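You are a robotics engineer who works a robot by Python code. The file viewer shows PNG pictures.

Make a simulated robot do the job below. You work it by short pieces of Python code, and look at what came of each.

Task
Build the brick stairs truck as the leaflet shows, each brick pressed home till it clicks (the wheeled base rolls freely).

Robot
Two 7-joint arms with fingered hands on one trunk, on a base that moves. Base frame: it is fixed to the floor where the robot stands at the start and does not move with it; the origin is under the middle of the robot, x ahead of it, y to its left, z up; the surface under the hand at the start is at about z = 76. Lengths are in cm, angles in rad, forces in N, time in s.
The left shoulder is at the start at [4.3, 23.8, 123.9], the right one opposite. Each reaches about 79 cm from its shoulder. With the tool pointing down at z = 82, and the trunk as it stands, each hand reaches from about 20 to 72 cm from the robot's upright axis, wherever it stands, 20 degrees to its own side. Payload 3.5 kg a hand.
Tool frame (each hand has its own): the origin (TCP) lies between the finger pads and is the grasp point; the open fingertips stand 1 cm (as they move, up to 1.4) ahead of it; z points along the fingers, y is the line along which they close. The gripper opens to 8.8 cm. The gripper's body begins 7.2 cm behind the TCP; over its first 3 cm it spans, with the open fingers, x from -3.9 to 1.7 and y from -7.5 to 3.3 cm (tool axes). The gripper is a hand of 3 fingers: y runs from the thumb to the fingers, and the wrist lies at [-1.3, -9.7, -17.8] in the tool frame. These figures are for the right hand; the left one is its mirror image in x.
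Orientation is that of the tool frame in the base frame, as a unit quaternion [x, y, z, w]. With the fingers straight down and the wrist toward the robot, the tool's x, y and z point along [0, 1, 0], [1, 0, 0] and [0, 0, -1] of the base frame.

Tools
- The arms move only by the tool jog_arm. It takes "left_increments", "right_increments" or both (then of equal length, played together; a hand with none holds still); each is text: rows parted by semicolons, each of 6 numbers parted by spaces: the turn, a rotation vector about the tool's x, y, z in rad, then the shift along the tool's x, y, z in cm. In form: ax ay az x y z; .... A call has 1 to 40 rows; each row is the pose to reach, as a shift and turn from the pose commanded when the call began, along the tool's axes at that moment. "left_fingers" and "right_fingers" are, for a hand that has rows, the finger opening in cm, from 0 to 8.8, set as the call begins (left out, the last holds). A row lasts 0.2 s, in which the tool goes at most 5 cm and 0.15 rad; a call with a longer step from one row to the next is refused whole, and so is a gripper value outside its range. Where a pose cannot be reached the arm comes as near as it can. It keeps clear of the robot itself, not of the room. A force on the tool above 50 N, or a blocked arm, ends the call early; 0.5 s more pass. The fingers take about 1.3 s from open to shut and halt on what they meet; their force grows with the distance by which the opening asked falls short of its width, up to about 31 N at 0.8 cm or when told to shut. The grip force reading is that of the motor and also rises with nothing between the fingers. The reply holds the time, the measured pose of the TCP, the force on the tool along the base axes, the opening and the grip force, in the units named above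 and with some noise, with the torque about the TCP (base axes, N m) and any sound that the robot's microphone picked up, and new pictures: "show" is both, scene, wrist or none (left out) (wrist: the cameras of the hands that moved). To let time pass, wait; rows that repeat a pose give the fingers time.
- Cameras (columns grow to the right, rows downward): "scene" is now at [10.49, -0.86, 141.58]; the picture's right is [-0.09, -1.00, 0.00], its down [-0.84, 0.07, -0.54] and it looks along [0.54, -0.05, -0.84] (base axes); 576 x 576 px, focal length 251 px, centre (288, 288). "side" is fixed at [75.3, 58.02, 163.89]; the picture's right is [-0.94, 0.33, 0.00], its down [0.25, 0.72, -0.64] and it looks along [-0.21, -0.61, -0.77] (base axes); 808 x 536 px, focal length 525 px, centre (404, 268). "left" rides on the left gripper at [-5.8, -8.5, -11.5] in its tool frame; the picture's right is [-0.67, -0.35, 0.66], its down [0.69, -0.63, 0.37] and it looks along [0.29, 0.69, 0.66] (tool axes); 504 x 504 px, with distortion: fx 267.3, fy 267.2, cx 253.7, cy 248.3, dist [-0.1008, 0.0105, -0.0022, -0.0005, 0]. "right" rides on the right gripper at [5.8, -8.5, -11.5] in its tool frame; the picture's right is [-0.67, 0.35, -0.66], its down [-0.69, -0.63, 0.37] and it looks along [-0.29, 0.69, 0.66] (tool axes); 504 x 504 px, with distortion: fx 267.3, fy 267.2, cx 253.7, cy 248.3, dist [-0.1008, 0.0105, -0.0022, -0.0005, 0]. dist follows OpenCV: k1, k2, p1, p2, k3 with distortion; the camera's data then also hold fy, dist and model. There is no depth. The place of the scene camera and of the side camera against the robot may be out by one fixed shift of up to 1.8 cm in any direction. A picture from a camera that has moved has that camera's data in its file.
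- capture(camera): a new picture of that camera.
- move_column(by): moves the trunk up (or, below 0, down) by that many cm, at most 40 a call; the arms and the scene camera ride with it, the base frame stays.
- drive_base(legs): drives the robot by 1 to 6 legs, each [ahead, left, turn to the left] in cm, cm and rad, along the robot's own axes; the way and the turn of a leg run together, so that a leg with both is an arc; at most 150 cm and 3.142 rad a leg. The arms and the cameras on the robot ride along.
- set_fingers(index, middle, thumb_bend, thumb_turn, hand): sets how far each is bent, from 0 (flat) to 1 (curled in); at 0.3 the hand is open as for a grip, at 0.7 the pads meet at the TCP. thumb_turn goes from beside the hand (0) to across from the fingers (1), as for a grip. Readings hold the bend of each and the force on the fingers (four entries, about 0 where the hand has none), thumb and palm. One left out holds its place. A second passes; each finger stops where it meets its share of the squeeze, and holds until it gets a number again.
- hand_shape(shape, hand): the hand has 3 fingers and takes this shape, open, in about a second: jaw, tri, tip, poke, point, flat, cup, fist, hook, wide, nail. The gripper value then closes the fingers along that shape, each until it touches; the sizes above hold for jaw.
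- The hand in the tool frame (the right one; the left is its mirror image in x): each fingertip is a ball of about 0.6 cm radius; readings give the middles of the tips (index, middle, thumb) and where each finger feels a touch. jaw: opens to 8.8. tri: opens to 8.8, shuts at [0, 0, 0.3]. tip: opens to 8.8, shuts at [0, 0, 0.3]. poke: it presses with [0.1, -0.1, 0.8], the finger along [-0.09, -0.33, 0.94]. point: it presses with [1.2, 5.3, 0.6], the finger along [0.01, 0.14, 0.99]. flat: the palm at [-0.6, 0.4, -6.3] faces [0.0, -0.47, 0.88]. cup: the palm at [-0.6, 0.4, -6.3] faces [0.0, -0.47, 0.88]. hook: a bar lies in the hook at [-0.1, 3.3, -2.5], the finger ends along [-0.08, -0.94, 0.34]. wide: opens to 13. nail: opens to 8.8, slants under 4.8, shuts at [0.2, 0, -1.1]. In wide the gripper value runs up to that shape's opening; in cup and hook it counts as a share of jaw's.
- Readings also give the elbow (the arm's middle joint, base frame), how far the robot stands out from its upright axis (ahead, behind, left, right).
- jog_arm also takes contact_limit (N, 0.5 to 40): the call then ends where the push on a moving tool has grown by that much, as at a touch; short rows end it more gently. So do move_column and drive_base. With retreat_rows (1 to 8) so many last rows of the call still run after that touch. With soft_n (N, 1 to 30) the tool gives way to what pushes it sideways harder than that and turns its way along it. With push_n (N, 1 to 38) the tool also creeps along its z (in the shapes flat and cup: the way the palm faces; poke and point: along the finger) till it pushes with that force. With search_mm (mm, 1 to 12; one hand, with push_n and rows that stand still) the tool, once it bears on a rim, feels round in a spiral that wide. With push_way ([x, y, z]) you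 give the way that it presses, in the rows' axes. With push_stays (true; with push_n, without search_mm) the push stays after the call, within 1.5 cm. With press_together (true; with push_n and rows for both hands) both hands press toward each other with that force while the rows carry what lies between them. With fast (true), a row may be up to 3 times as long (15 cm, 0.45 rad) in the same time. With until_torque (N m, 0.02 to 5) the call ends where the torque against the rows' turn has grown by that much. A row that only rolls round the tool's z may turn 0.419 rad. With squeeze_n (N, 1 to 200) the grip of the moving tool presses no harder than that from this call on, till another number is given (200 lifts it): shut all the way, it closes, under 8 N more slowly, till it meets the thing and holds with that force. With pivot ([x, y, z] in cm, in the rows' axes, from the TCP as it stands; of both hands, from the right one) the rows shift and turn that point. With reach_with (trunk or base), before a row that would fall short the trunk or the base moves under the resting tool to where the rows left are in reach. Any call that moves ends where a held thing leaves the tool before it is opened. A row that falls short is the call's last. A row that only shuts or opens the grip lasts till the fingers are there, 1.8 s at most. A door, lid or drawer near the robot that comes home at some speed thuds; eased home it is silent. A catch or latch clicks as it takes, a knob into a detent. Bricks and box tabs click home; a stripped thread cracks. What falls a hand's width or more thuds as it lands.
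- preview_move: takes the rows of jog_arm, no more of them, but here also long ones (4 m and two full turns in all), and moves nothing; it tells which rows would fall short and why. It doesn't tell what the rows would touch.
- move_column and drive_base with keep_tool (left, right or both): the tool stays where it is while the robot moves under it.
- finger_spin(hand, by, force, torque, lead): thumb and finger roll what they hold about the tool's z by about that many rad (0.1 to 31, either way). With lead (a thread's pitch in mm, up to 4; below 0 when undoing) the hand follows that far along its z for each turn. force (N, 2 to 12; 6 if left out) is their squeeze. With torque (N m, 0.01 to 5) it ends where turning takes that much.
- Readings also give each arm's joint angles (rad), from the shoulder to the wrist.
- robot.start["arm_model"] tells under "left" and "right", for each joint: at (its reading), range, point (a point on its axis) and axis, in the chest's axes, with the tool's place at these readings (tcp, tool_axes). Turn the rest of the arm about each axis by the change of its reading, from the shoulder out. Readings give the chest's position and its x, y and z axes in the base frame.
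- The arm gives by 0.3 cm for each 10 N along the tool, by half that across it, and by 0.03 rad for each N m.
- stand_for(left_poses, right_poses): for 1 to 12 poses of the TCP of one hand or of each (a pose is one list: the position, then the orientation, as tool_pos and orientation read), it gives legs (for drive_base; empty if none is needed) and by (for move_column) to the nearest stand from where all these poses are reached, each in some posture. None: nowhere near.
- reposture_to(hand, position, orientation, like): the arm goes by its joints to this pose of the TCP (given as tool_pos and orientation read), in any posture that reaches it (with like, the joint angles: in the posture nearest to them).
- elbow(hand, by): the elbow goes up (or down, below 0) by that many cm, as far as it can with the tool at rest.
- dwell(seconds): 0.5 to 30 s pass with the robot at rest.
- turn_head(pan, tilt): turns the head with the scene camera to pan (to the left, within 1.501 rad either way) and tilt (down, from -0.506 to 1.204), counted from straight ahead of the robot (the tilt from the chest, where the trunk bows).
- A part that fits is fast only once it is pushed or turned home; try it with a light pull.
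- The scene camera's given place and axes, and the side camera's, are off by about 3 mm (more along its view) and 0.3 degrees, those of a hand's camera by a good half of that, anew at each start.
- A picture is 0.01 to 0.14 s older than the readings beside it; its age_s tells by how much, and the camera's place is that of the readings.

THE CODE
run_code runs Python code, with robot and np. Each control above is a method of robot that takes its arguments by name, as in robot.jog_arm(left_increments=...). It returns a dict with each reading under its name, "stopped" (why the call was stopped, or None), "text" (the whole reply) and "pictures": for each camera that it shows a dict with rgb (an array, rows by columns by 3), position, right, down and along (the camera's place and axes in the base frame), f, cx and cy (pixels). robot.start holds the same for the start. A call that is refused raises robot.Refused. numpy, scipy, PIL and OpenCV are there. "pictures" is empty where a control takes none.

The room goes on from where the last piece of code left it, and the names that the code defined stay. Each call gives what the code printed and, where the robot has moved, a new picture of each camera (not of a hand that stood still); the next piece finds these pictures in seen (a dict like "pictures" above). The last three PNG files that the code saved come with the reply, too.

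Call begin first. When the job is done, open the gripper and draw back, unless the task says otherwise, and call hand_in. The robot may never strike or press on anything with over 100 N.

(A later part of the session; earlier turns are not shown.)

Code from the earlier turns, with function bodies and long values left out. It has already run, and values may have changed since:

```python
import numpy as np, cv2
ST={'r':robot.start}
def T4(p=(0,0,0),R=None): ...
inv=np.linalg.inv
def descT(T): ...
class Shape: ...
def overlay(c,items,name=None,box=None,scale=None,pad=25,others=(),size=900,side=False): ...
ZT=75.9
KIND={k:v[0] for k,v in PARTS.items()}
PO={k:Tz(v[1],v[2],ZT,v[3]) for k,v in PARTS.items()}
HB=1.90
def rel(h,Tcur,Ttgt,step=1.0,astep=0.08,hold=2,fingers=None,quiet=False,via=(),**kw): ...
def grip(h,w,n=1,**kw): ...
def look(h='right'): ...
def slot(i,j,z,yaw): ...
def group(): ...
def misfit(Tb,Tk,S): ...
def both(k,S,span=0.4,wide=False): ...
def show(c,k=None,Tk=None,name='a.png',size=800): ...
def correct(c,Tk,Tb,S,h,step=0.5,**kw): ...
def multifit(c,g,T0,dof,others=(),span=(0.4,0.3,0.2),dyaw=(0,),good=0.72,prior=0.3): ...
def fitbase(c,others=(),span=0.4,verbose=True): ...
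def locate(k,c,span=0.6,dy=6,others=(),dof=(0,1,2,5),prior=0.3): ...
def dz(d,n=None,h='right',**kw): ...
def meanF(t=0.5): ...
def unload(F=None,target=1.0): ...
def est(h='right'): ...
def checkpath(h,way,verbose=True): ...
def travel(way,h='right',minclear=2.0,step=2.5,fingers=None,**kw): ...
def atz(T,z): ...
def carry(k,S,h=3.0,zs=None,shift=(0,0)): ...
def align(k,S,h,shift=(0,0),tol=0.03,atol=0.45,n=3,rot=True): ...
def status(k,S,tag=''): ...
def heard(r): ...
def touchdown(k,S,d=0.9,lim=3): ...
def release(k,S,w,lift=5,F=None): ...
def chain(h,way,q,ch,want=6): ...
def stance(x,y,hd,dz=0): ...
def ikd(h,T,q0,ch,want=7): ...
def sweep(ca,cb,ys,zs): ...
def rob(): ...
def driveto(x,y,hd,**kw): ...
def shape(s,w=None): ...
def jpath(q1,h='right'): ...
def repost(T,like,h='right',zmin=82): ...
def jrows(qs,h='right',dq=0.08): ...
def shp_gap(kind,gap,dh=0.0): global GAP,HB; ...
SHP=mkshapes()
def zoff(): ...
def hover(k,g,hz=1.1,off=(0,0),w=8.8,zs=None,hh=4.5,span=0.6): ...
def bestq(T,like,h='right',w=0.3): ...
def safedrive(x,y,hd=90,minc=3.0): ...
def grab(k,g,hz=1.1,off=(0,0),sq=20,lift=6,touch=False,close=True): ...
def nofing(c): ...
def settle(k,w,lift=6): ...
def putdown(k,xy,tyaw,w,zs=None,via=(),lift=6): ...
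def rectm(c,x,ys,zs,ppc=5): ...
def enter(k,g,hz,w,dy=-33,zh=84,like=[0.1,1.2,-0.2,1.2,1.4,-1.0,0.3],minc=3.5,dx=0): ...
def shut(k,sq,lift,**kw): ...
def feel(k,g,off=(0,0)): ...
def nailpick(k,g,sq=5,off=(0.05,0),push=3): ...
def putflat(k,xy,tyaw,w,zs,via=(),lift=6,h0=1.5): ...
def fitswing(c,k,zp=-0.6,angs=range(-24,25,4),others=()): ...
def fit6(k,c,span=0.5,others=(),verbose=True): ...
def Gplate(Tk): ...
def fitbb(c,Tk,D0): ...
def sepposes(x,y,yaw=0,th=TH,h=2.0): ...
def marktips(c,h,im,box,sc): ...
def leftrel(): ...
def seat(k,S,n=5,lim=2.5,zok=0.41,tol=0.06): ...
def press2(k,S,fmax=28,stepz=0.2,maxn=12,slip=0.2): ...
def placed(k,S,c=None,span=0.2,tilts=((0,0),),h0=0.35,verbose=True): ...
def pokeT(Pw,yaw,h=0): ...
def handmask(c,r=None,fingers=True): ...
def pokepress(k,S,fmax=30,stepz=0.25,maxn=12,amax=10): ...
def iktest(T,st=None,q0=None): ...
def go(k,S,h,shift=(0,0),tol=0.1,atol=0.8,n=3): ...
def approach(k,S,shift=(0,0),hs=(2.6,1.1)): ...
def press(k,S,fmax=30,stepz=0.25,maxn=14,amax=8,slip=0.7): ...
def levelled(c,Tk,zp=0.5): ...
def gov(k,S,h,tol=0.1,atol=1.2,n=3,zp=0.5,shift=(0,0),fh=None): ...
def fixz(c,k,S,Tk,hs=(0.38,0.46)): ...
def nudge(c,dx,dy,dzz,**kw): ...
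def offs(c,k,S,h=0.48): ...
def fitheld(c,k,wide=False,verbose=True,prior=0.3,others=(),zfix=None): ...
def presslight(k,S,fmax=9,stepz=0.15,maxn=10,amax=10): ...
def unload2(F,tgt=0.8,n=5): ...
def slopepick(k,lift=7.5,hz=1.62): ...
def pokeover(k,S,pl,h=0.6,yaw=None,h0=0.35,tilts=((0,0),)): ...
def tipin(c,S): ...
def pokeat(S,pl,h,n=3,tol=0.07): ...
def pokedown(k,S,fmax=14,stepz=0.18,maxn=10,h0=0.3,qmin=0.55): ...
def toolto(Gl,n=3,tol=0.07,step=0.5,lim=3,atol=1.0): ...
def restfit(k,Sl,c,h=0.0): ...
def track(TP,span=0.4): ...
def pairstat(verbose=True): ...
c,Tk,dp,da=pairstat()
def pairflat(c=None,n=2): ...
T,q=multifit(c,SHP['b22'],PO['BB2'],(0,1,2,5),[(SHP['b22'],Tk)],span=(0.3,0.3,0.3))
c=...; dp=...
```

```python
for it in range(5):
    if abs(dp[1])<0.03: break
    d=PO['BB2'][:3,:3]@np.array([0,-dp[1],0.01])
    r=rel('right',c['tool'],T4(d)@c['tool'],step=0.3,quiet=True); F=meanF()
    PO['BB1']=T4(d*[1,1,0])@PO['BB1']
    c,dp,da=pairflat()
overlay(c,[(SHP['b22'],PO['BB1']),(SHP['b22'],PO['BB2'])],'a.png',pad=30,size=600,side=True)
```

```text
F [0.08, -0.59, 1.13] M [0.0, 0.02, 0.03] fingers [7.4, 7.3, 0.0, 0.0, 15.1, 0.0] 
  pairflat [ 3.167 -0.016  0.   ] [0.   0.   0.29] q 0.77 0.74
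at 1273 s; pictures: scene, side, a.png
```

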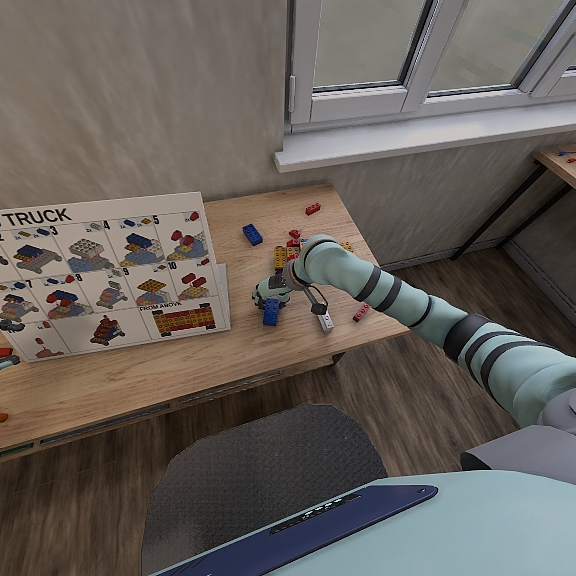

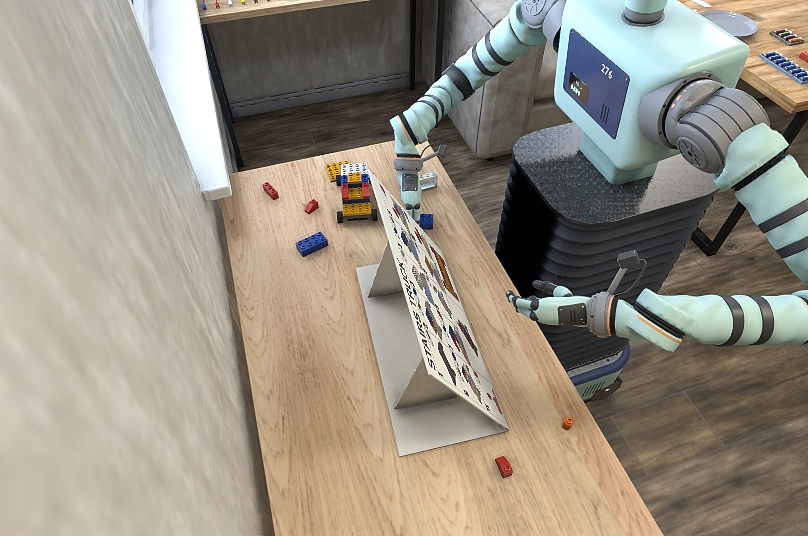

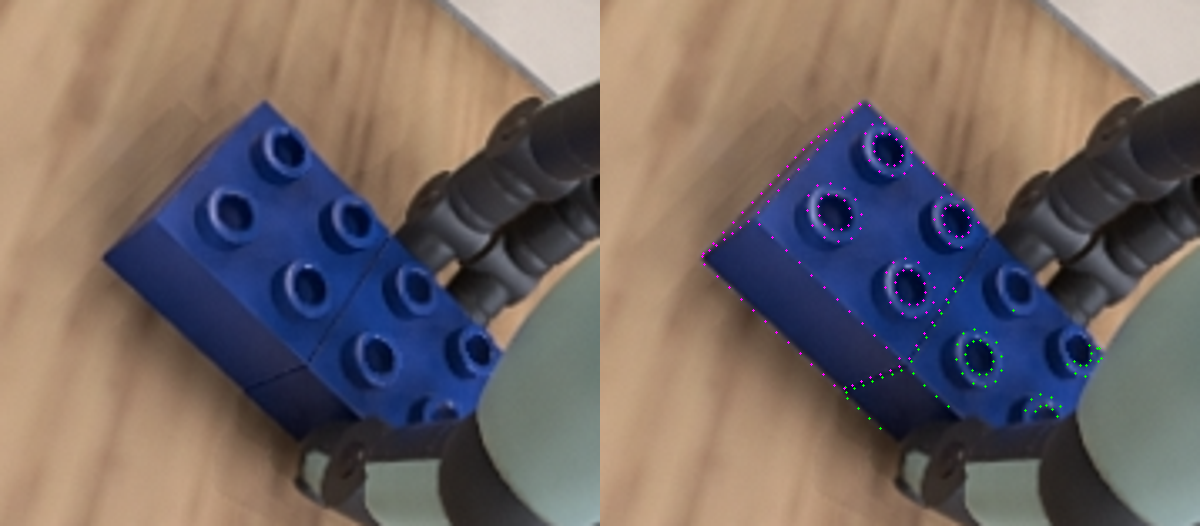

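```python
r=grip('right',0,3,squeeze_n=4); F=meanF(); c,dp,da=pairflat()
r=grip('right',4.5,3); print(r['right_width']); c,dp,da=pairflat()
overlay(c,[(SHP['b22'],PO['BB1']),(SHP['b22'],PO['BB2'])],'a.png',pad=30,size=600,side=True)
```

```text
F [-0.33, 0.3, 1.61] M [-0.02, 0.01, 0.01] fingers [2.4, 2.5, 0.0, 0.1, 4.8, 0.0] 
  pairflat [ 3.207 -0.066  0.   ] [ 0.    0.   -2.63] q 0.82 0.77
4.31
  pairflat [ 3.212 -0.067  0.   ] [ 0.    0.   -1.01] q 0.84 0.77
at 1276 s; pictures: scene, right, side, a.png
```

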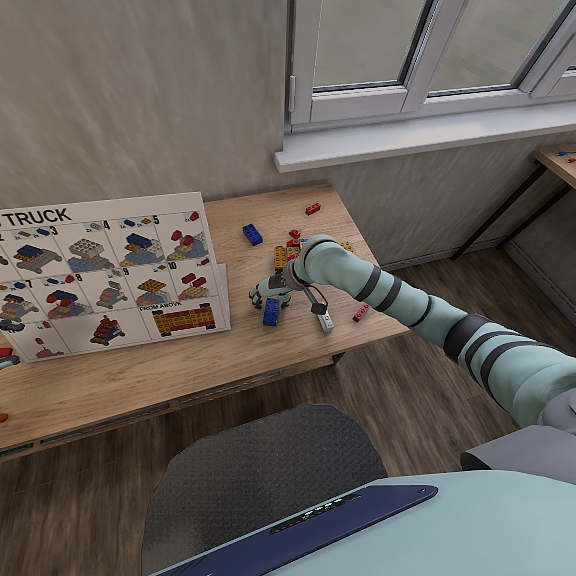

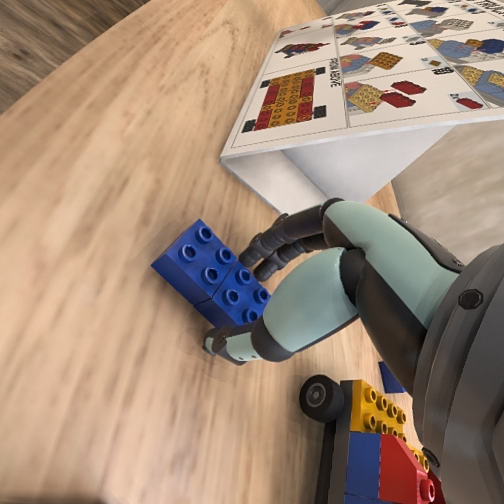

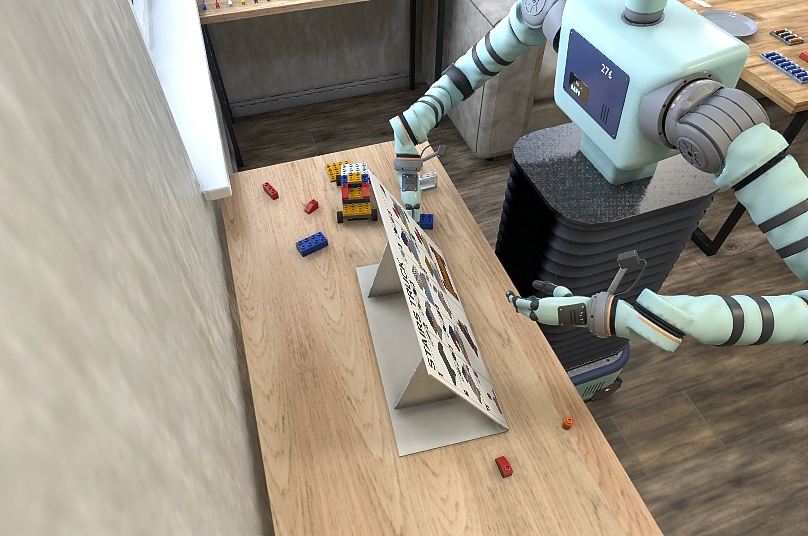

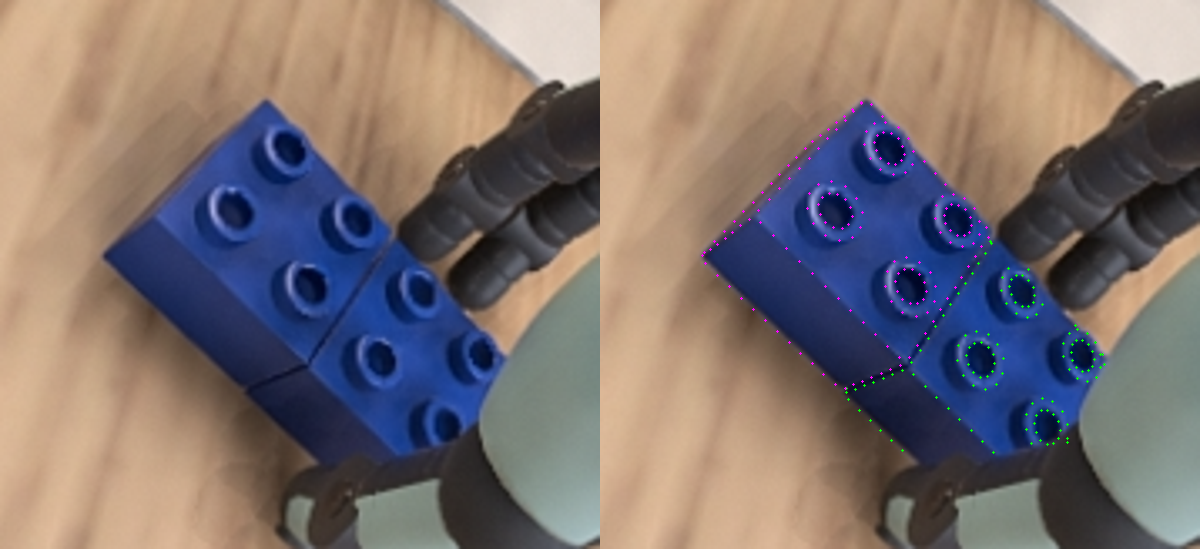

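```python
print(SHP['b24'].studs)
v=SHP['b24'].v.copy(); v[:,0]=np.sign(v[:,0])*3.125
st_=np.array(SHP['b24'].studs,float).copy(); st_[:,0]-=np.sign(st_[:,0])*0.03
SHP['bpair']=Shape(v,[tuple(s) for s in st_] if isinstance(SHP['b24'].studs,list) else st_,'bpair'); KIND['BBp']='bpair'
PO['BBp']=PO['BB2']@T4((1.6,-0.02,0)); PO['BBp'][2,3]=ZT
dz(-5,5)
k='BBp'
c=hover(k,0,hz=1.35,w=8.8,zs=85)
c=look(); overlay(c,[(SHP[KIND[k]],PO[k])],'a.png',pad=30,size=600,side=True)
```

```text
[[-2.4 -0.8  1.9]
 [-2.4  0.8  1.9]
 [-0.8 -0.8  1.9]
 [-0.8  0.8  1.9]
 [ 0.8 -0.8  1.9]
 [ 0.8  0.8  1.9]
 [ 2.4 -0.8  1.9]
 [ 2.4  0.8  1.9]]
path: leaflet 4.4 wall 38.8 table 12.8 ikerr 0.00 q [ 0.24 -0.09 -0.52  2.08  0.21 -2.2   1.51]
travel -> [44.73, -22.31, 82.02] F [0.7, 0.4, 0.4] q [ 0.38  0.13 -0.65  2.1   0.56 -2.43  1.92] clear [8.3, 14.0, 39.6, 12.2] 
BBp p=[ 44.804 -22.351  75.847] yaw=-22.83 pitch=0.00 roll=0.00 q 0.78 moved [ 0.082 -0.069  0.   ] -0.75
at 1283 s; pictures: scene, right, side, h.png, a.png
```

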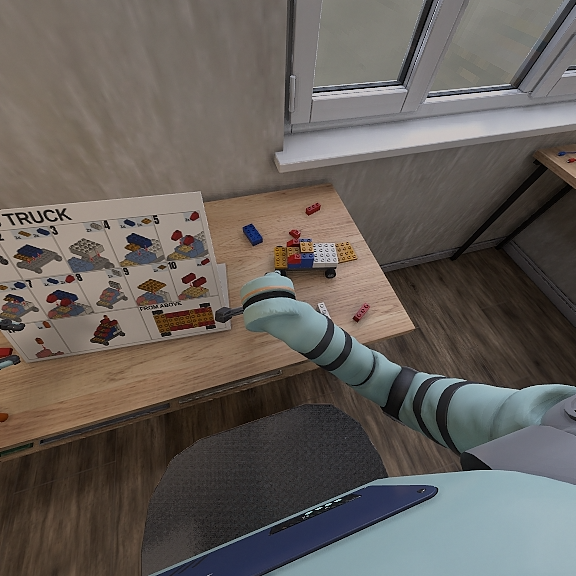

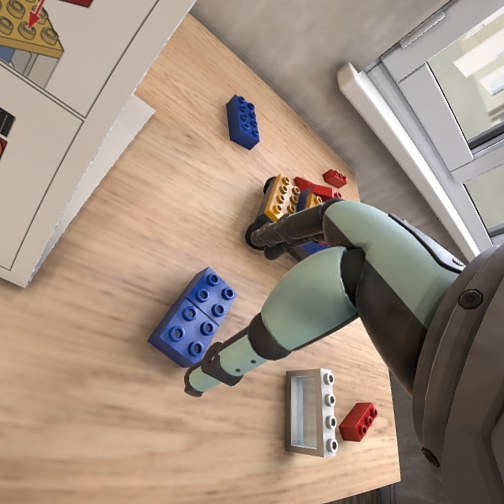

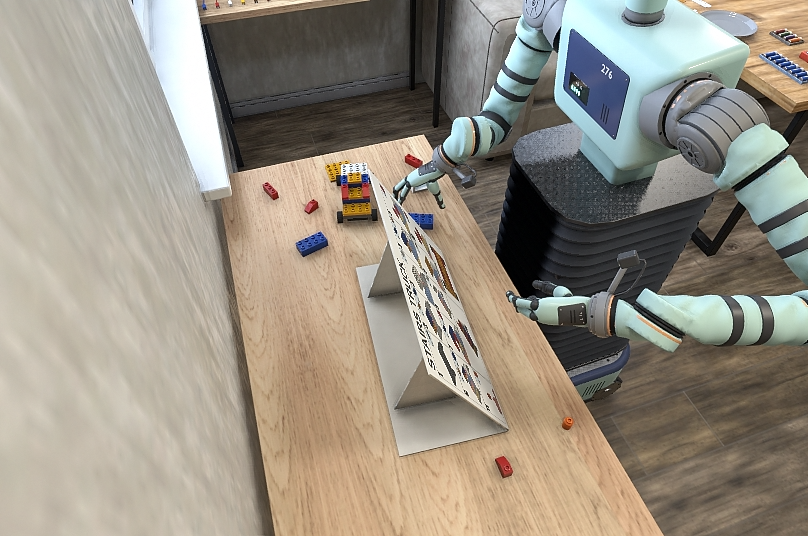

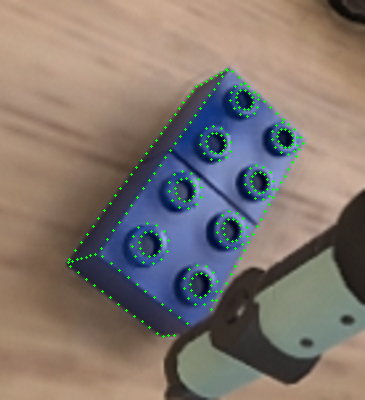

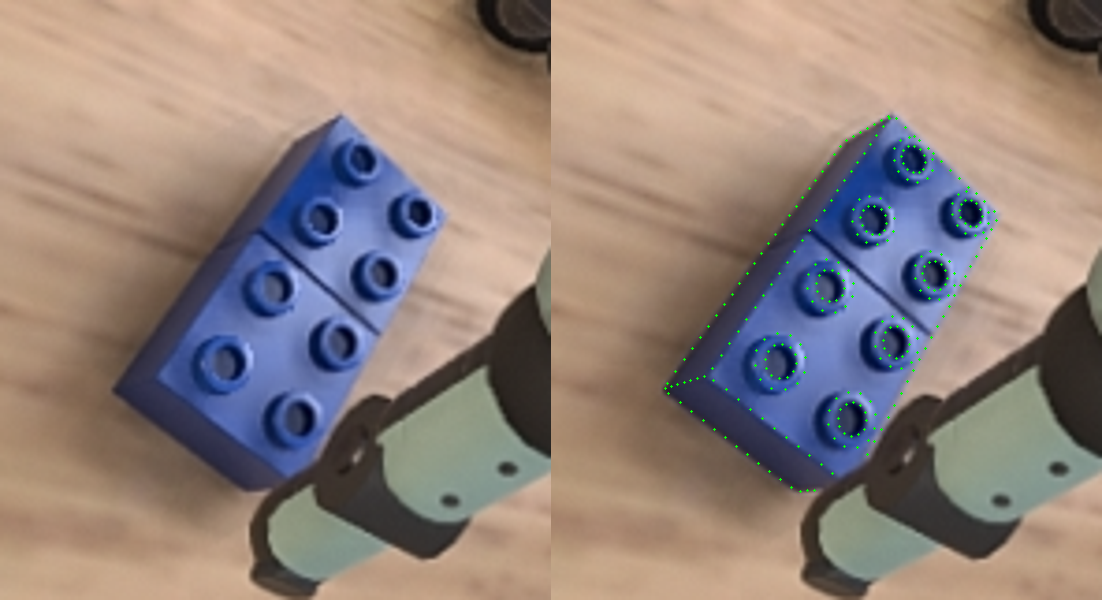

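```python
c=grab(k,0,hz=1.1,sq=20,lift=1.0)
c=look(); Tk=fitheld(c,k)
overlay(c,[(SHP[KIND[k]],Tk)],'a.png',pad=30,size=600,side=True)
def pairsep(c,Tk):
    out=[]
    A=Tk@T4((-1.57,0,0)); B=Tk@T4((1.57,0,0)); cc=nofing(c)
    A,qa=multifit(cc,SHP['b22'],A,(0,1,5),[(SHP['b22'],B)],span=(0.1,0.1,0))
    B,qb=multifit(cc,SHP['b22'],B,(0,1,5),[(SHP['b22'],A)],span=(0.1,0.1,0))
    print('  sep',misfit(Tk,A,np.eye(4)),misfit(Tk,B,np.eye(4)),'q %.2f %.2f'%(qa,qb)); return A,B
A,B=pairsep(c,Tk)
```

```text
BBp p=[ 44.804 -22.351  75.847] yaw=-22.83 pitch=0.00 roll=0.00 q 0.77 moved [0. 0. 0.] 0.00
BBp p=[ 44.564 -22.296  75.847] yaw=-22.86 pitch=0.00 roll=0.00 q 0.71 moved [-0.241  0.055  0.   ] -0.03
BBp p=[ 44.628 -22.233  75.847] yaw=-22.85 pitch=0.00 roll=0.00 q 0.68 moved [0.065 0.062 0.   ] 0.01
BBp p=[ 44.663 -22.168  75.847] yaw=-22.79 pitch=0.00 roll=0.00 q 0.67 moved [0.034 0.066 0.   ] 0.06
BBp p=[ 44.755 -22.428  75.847] yaw=-22.86 pitch=0.00 roll=0.00 q 0.69 moved [ 0.093 -0.26   0.   ] -0.07
z samples [77.23 77.32 77.24 77.3  77.25 77.34] tcp above table 1.43 off (array([ 0.007, -0.005,  0.019]), array([ 0.091, -0.038, -0.387]))
grip 0 5.47 [10.9, 9.6, 0.0, 0.1, 20.6, 0.0] [[0.66, 3.3, 0.31], [-0.68, 3.33, 0.3], [0.03, -2.96, 0.36]] [-0.14, 0.08, -0.08] [[0.67, 3.56, 0.31], [-0.71, 3.63, 0.34], [0.0, -3.44, 0.28]]
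BBp p=[ 44.812 -22.454  75.847] yaw=-22.79 pitch=0.00 roll=0.00 q 0.74 moved [ 0.057 -0.026  0.   ] 0.08
  in tool [-0.003  0.073  1.431]
held BBp in tool [-0.039  0.156  1.524] up [-0.007 -0.003 -1.   ] change [ 0.083 -0.036 -0.093] [ 0.33 -0.16  0.03] q 0.79
held BBp in tool [-0.038  0.157  1.524] up [-0.008 -0.004 -1.   ] change [ 0.001  0.    -0.001] [ 0.02 -0.03  0.01] q 0.79
  sep (array([-1.571,  0.003,  0.   ]), array([-0.   ,  0.   , -0.032])) (array([ 1.556, -0.005,  0.   ]), array([-0.   ,  0.   ,  0.827])) q 0.70 0.80
at 1296 s; pictures: scene, right, side, h.png, a.png
```

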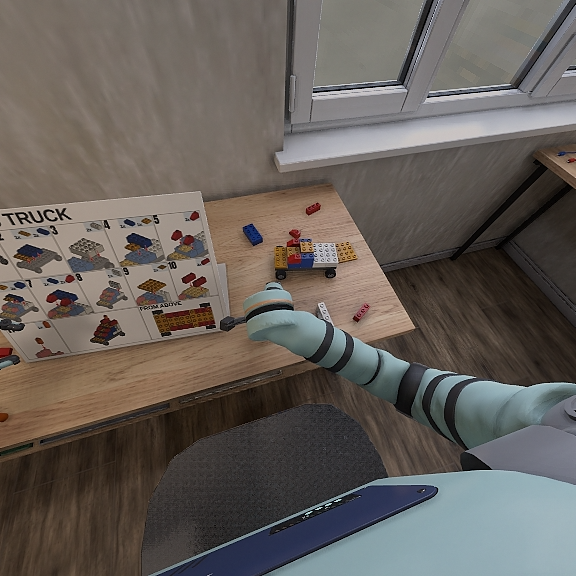

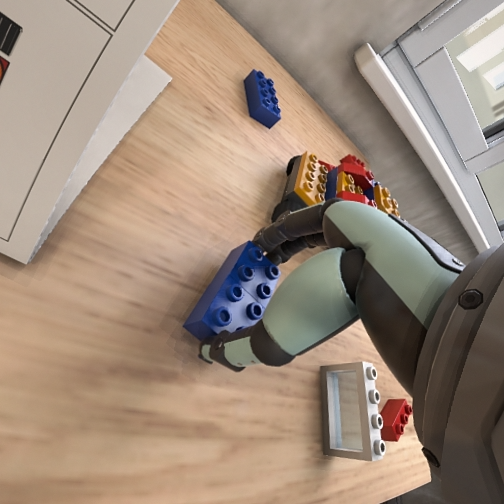

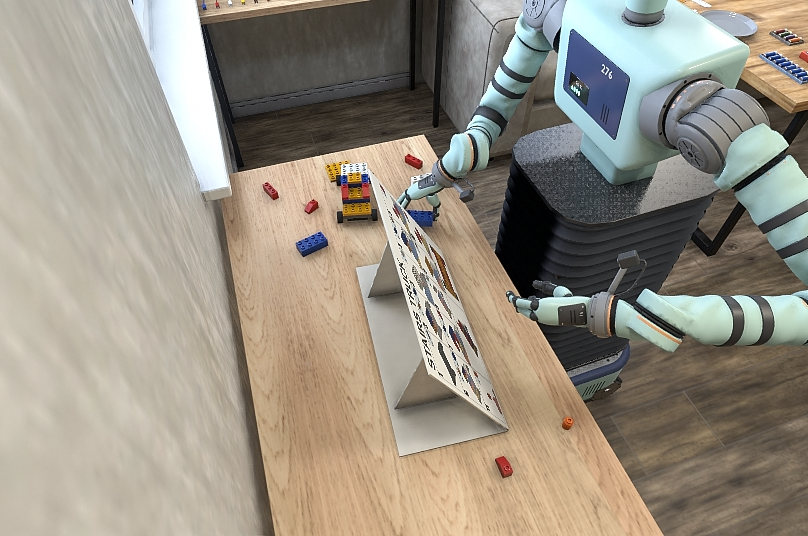

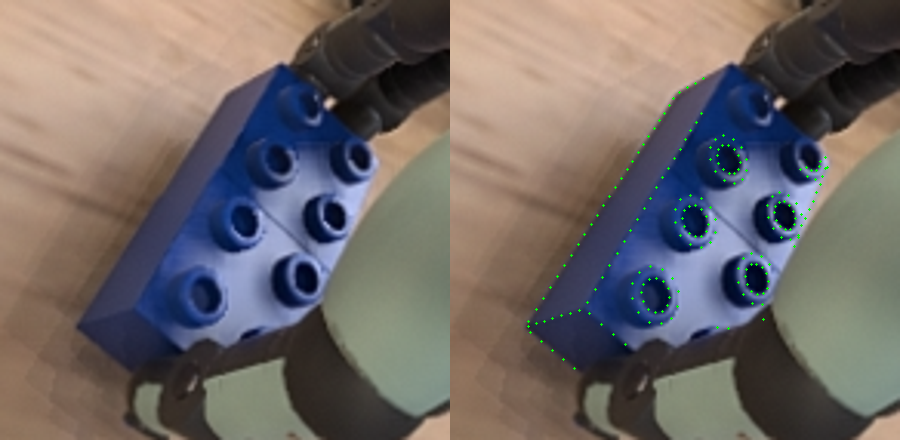

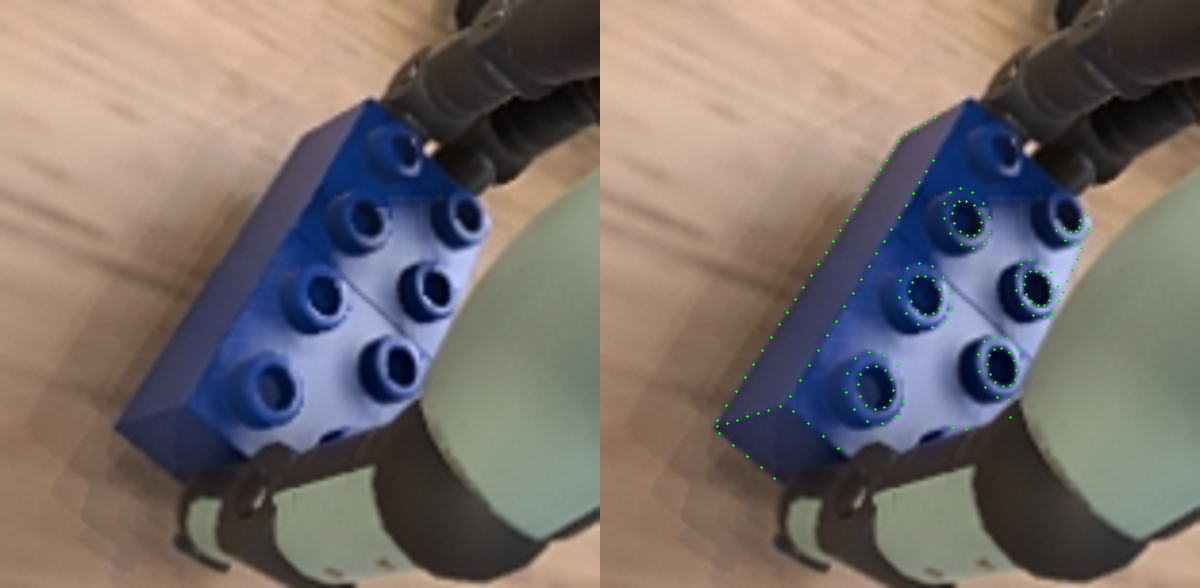

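```python
S=slot(6.5,1.5,HB,90)
dz(-5,5)
carry(k,S,3.0,zs=88,shift=(0.5,0))
c=look(); Tk=fitheld(c,k); Tb=fitbase(c,[(SHP[KIND[k]],Tk)]); print(misfit(Tb,Tk,S)); show(c,k,Tk)
```

```text
path: leaflet 9.3 wall 28.7 table 11.8 ikerr 0.00 q [ 0.49  0.46 -0.2   1.95  0.84 -2.    1.31]
travel -> [55.44, -38.32, 85.26] F [-0.6, 0.3, -0.4] q [ 0.49  0.51 -0.24  1.96  0.87 -2.    1.36] clear [15.0, 18.0, 28.7, 13.2] 
held BBp in tool [-0.027  0.142  1.547] up [-0.009 -0.003 -1.   ] change [-0.015  0.011 -0.022] [ 0.08  0.02 -0.28] q 0.80
base p=[ 56.395 -34.671  79.023] yaw=-103.58 pitch=0.00 roll=0.00 q 0.72 moved [-0.083  0.203  0.047]
  misfit [0.62  0.152 2.807] [-0.19  0.31 -0.34]
held BBp in tool [-0.063  0.141  1.548] up [-0.006 -0.002 -1.   ] change [-0.001 -0.035 -0.001] [-0.2   0.08  0.53] q 0.83
base p=[ 56.402 -34.681  79.006] yaw=-103.58 pitch=0.00 roll=0.00 q 0.73 moved [ 0.007 -0.01  -0.017]
(array([0.646, 0.143, 2.834]), array([-0.258,  0.118,  0.188]))
at 1306 s; pictures: scene, right, side, a.png
```

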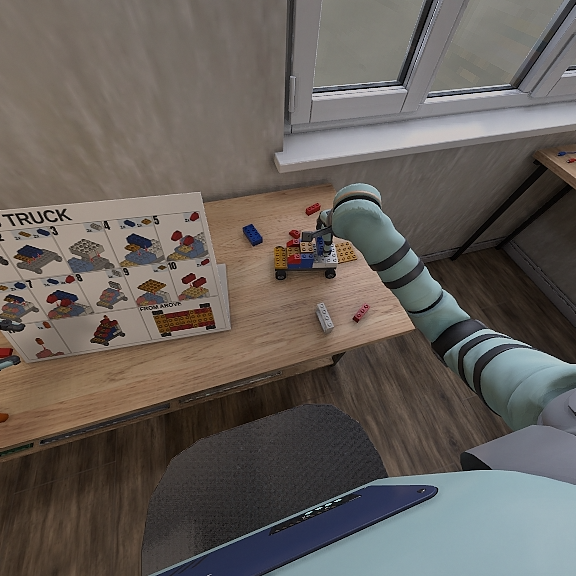

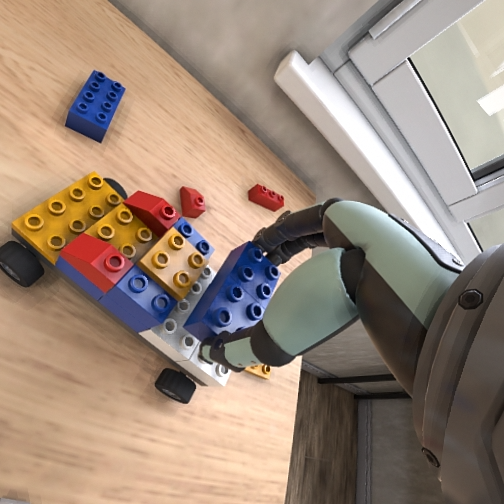

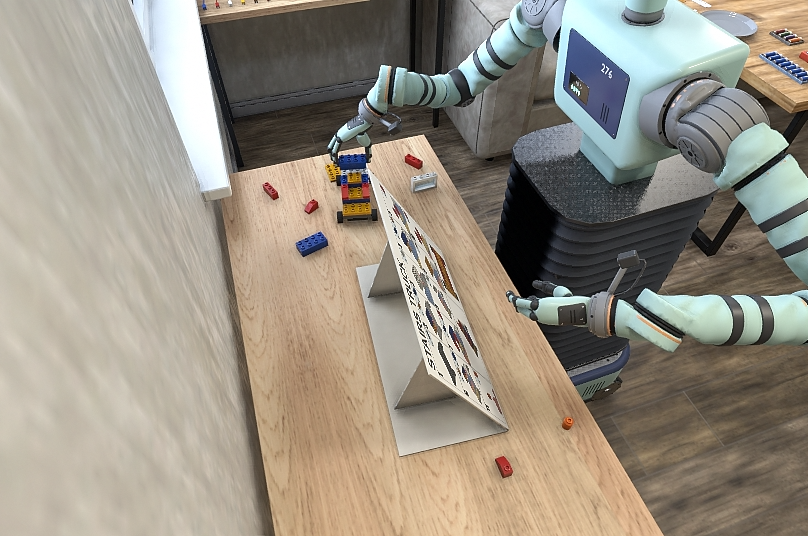

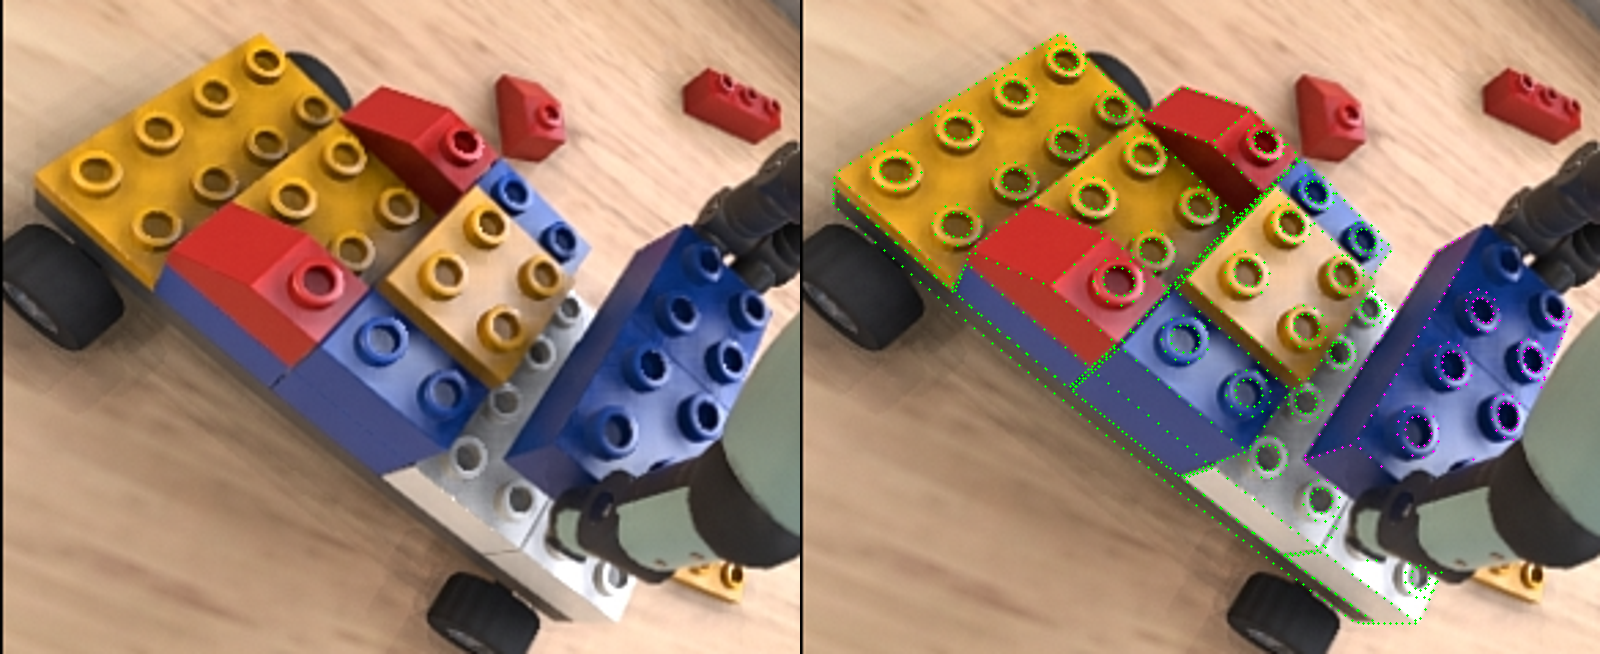

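```python
approach(k,S,shift=(0.4,0),hs=(2.6,1.1))
ok=seat(k,S,n=4); print(ok)
c=look(); Tk=fitheld(c,k); A,B=pairsep(c,Tk); show(c,k,Tk)
```

```text
go [0.247 0.141 2.838] [-0.31  0.1   0.18] q 0.83 0.73
  go [-0.013  0.125  2.646] [ 0.12  0.03 -0.48] q 0.82 0.75
  go [0.11  0.116 2.63 ] [ 0.12 -0.73 -0.38] q 0.82 0.75
  go [-0.129  0.022  1.141] [ 0.02  0.29 -0.66] q 0.76 0.75
  go [0.175 0.002 1.182] [-0.11  0.3  -0.14] q 0.78 0.75
  go [0.085 0.058 0.659] [-0.18 -0.09 -0.02] q 0.78 0.72
  go [-0.006 -0.062  0.718] [-0.18 -0.07  0.02] q 0.73 0.73
  go [0.013 0.004 0.779] [-0.12 -0.2   0.02] q 0.74 0.75
  >> ["stopped in row 9 (right hand): the force on the tool changed by as much as was asked; the commanded pose now lies on the row's line, as far along as the tool got"]
  F [1.54, -0.19, 1.43] M [0.0, -0.02, 0.0] fingers [11.1, 10.0, 0.0, 0.0, 19.5, 0.0] 
   seat misfit [ 0.015 -0.029  0.405] [ 0.05  0.02 -0.01] held [-0.079  0.137  1.541] q 0.79 0.75
True
held BBp in tool [-0.089  0.15   1.552] up [ 0.009  0.    -1.   ] change [ 0.013 -0.01  -0.012] [-0.04 -0.08  0.07] q 0.77
  sep (array([-1.57 ,  0.002,  0.   ]), array([ 0.   , -0.   ,  0.078])) (array([ 1.564, -0.004,  0.   ]), array([0.   , 0.   , 0.292])) q 0.74 0.75
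at 1329 s; pictures: scene, right, side, a.png
```

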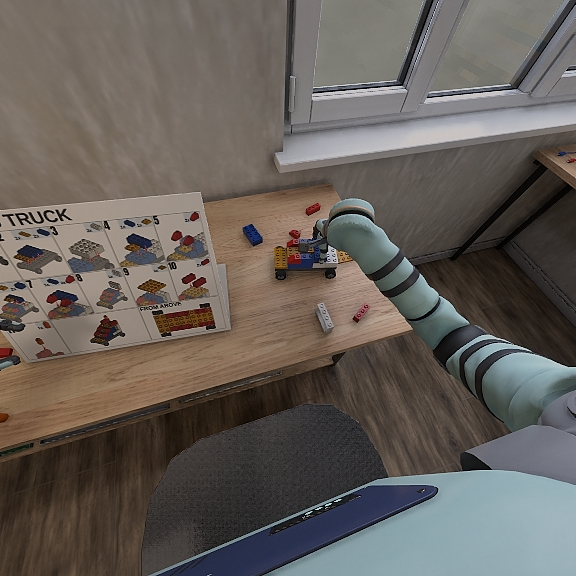

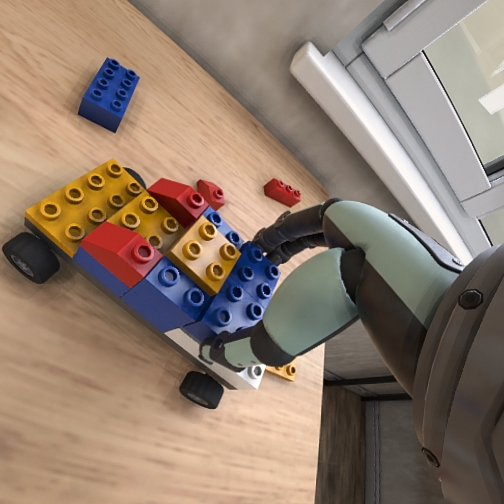

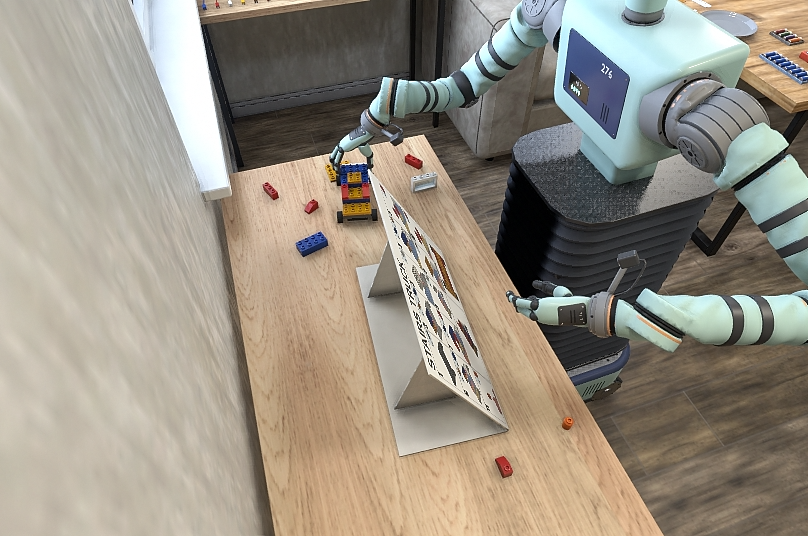

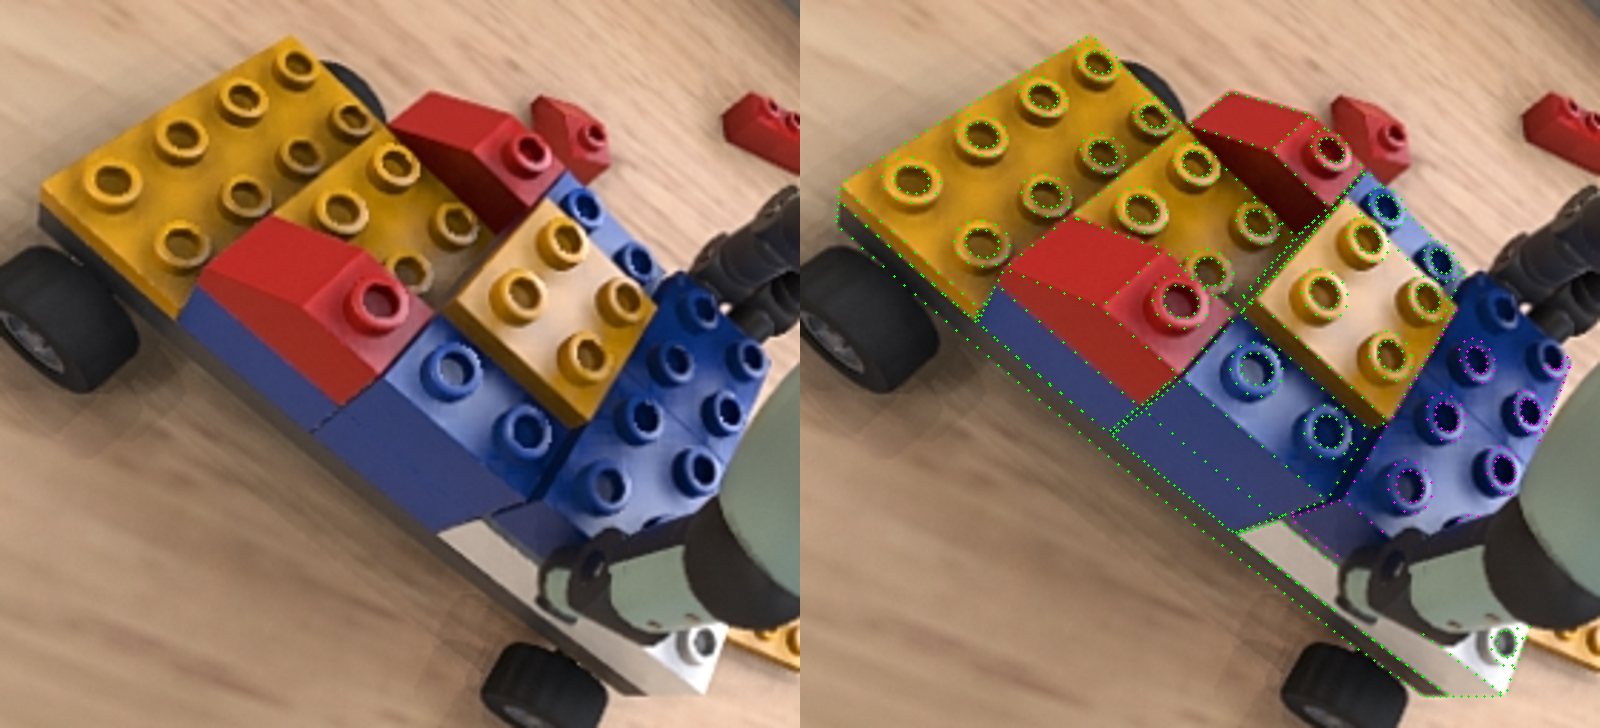

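```python
ok,F=press(k,S,fmax=14,stepz=0.2,maxn=6); print(ok,F)
c=look(); Tk=fitheld(c,k); A,B=pairsep(c,Tk); show(c,k,Tk)
```

```text
F [1.12, 0.19, 3.74] M [0.02, -0.03, 0.02] fingers [11.1, 9.8, 0.0, 0.1, 19.6, 0.1] 
    misfit [ 0.02  -0.003  0.389] [ 0.23 -0.02  0.07] held [-0.091  0.146  1.534] q 0.81 0.73
  F [1.42, -0.61, 7.73] M [-0.02, -0.05, -0.01] fingers [10.9, 10.4, 0.1, 0.0, 19.8, 0.0] 
    misfit [0.023 0.011 0.365] [0.31 0.09 0.07] held [-0.094  0.163  1.497] q 0.80 0.76
  F [1.76, -0.43, 10.49] M [-0.03, 0.0, -0.04] fingers [11.7, 10.1, 0.1, 0.1, 20.0, 0.0] 
    misfit [0.021 0.01  0.357] [0.27 0.07 0.06] held [-0.091  0.163  1.472] q 0.81 0.75
  F [0.06, 0.21, 14.86] M [0.04, 0.03, -0.05] fingers [10.8, 9.3, 0.1, 0.1, 20.1, 0.0] 
    misfit [0.021 0.014 0.352] [0.37 0.06 0.06] held [-0.076  0.117  1.419] q 0.79 0.72
False [ 0.06  0.21 14.86]
held BBp in tool [-0.094  0.136  1.438] up [ 0.015  0.002 -1.   ] change [ 0.019 -0.017 -0.019] [-0.23  0.   -0.05] q 0.80
  sep (array([-1.572,  0.005,  0.   ]), array([0.  , 0.  , 0.22])) (array([ 1.568, -0.   ,  0.   ]), array([ 0.   , -0.   ,  0.005])) q 0.75 0.74
at 1344 s; pictures: scene, side, a.png
```

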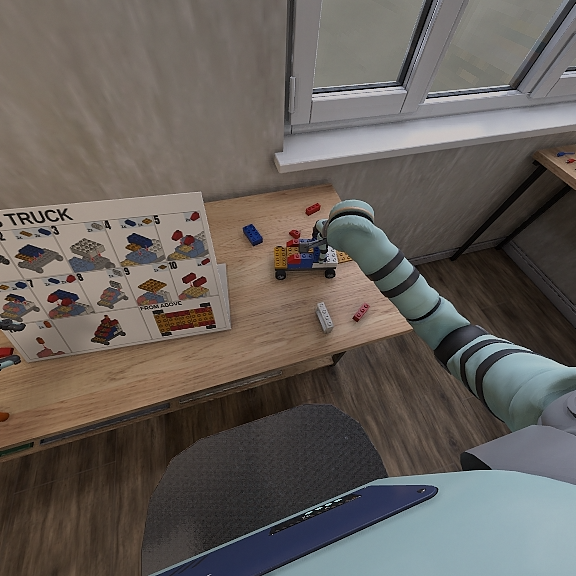

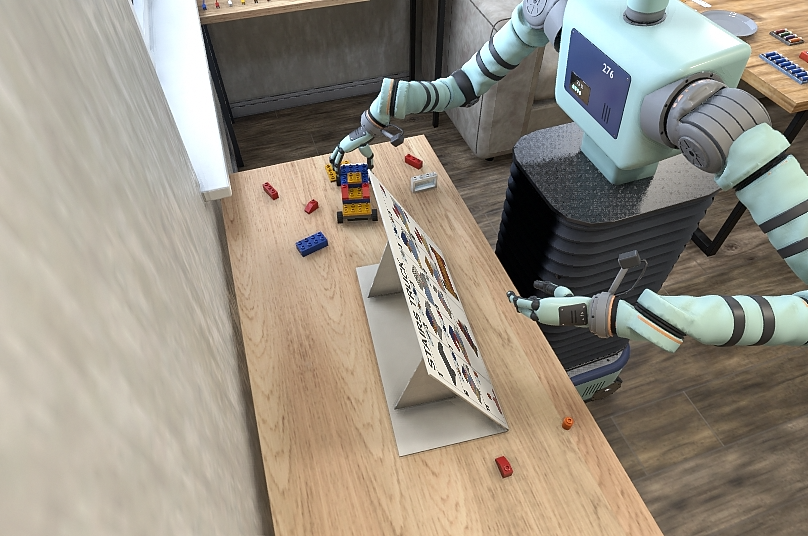

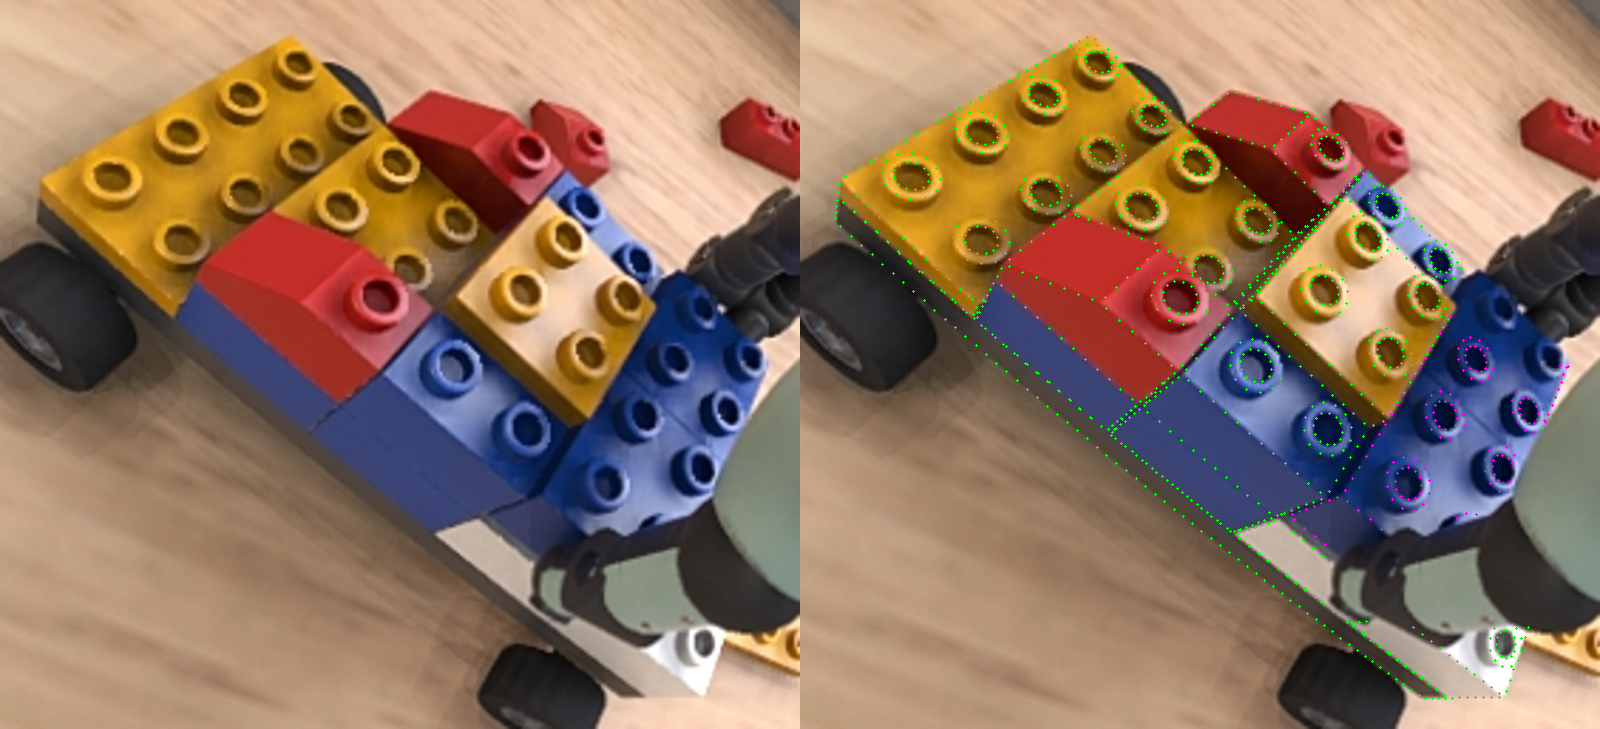

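```python
r=grip('right',0,2,squeeze_n=31); heard(r)
ok,F=press(k,S,fmax=30,stepz=0.25,maxn=8); print(ok,F)
c=look(); Tk=fitheld(c,k); show(c,k,Tk)
```

```text
F [-1.04, 0.15, 18.83] M [-0.01, 0.03, -0.09] fingers [15.9, 14.7, 0.1, 0.1, 31.2, 0.1] 
    misfit [0.03  0.028 0.339] [ 0.49 -0.42 -0.05] held [-0.104  0.139  1.398] q 0.73 0.74
  F [-0.28, 0.12, 23.6] M [-0.02, -0.01, -0.09] fingers [15.8, 14.9, 0.1, 0.1, 31.2, 0.0] 
    misfit [-0.004  0.033  0.314] [ 0.53 -0.85 -0.48] held [-0.097  0.14   1.361] q 0.69 0.73
  F [0.16, -0.02, 26.83] M [0.0, 0.01, -0.09] fingers [16.0, 15.2, 0.0, 0.0, 31.1, 0.0] 
    misfit [-0.024  0.004  0.349] [ 0.27 -0.69 -0.56] held [-0.075  0.114  1.288] q 0.71 0.71
  F [-0.08, 0.2, 31.72] M [-0.05, -0.16, -0.05] fingers [15.7, 16.0, 0.0, 0.0, 31.5, 0.0] 
    misfit [-0.029 -0.004  0.358] [ 0.44 -0.75 -0.46] held [-0.067  0.104  1.191] q 0.71 0.73
False [-0.08  0.2  31.72]
held BBp in tool [-0.082  0.114  1.196] up [ 0.029  0.014 -0.999] change [ 0.01  -0.015 -0.006] [-0.22 -0.02 -0.01] q 0.73
at 1361 s; pictures: scene, right, side, a.png
```

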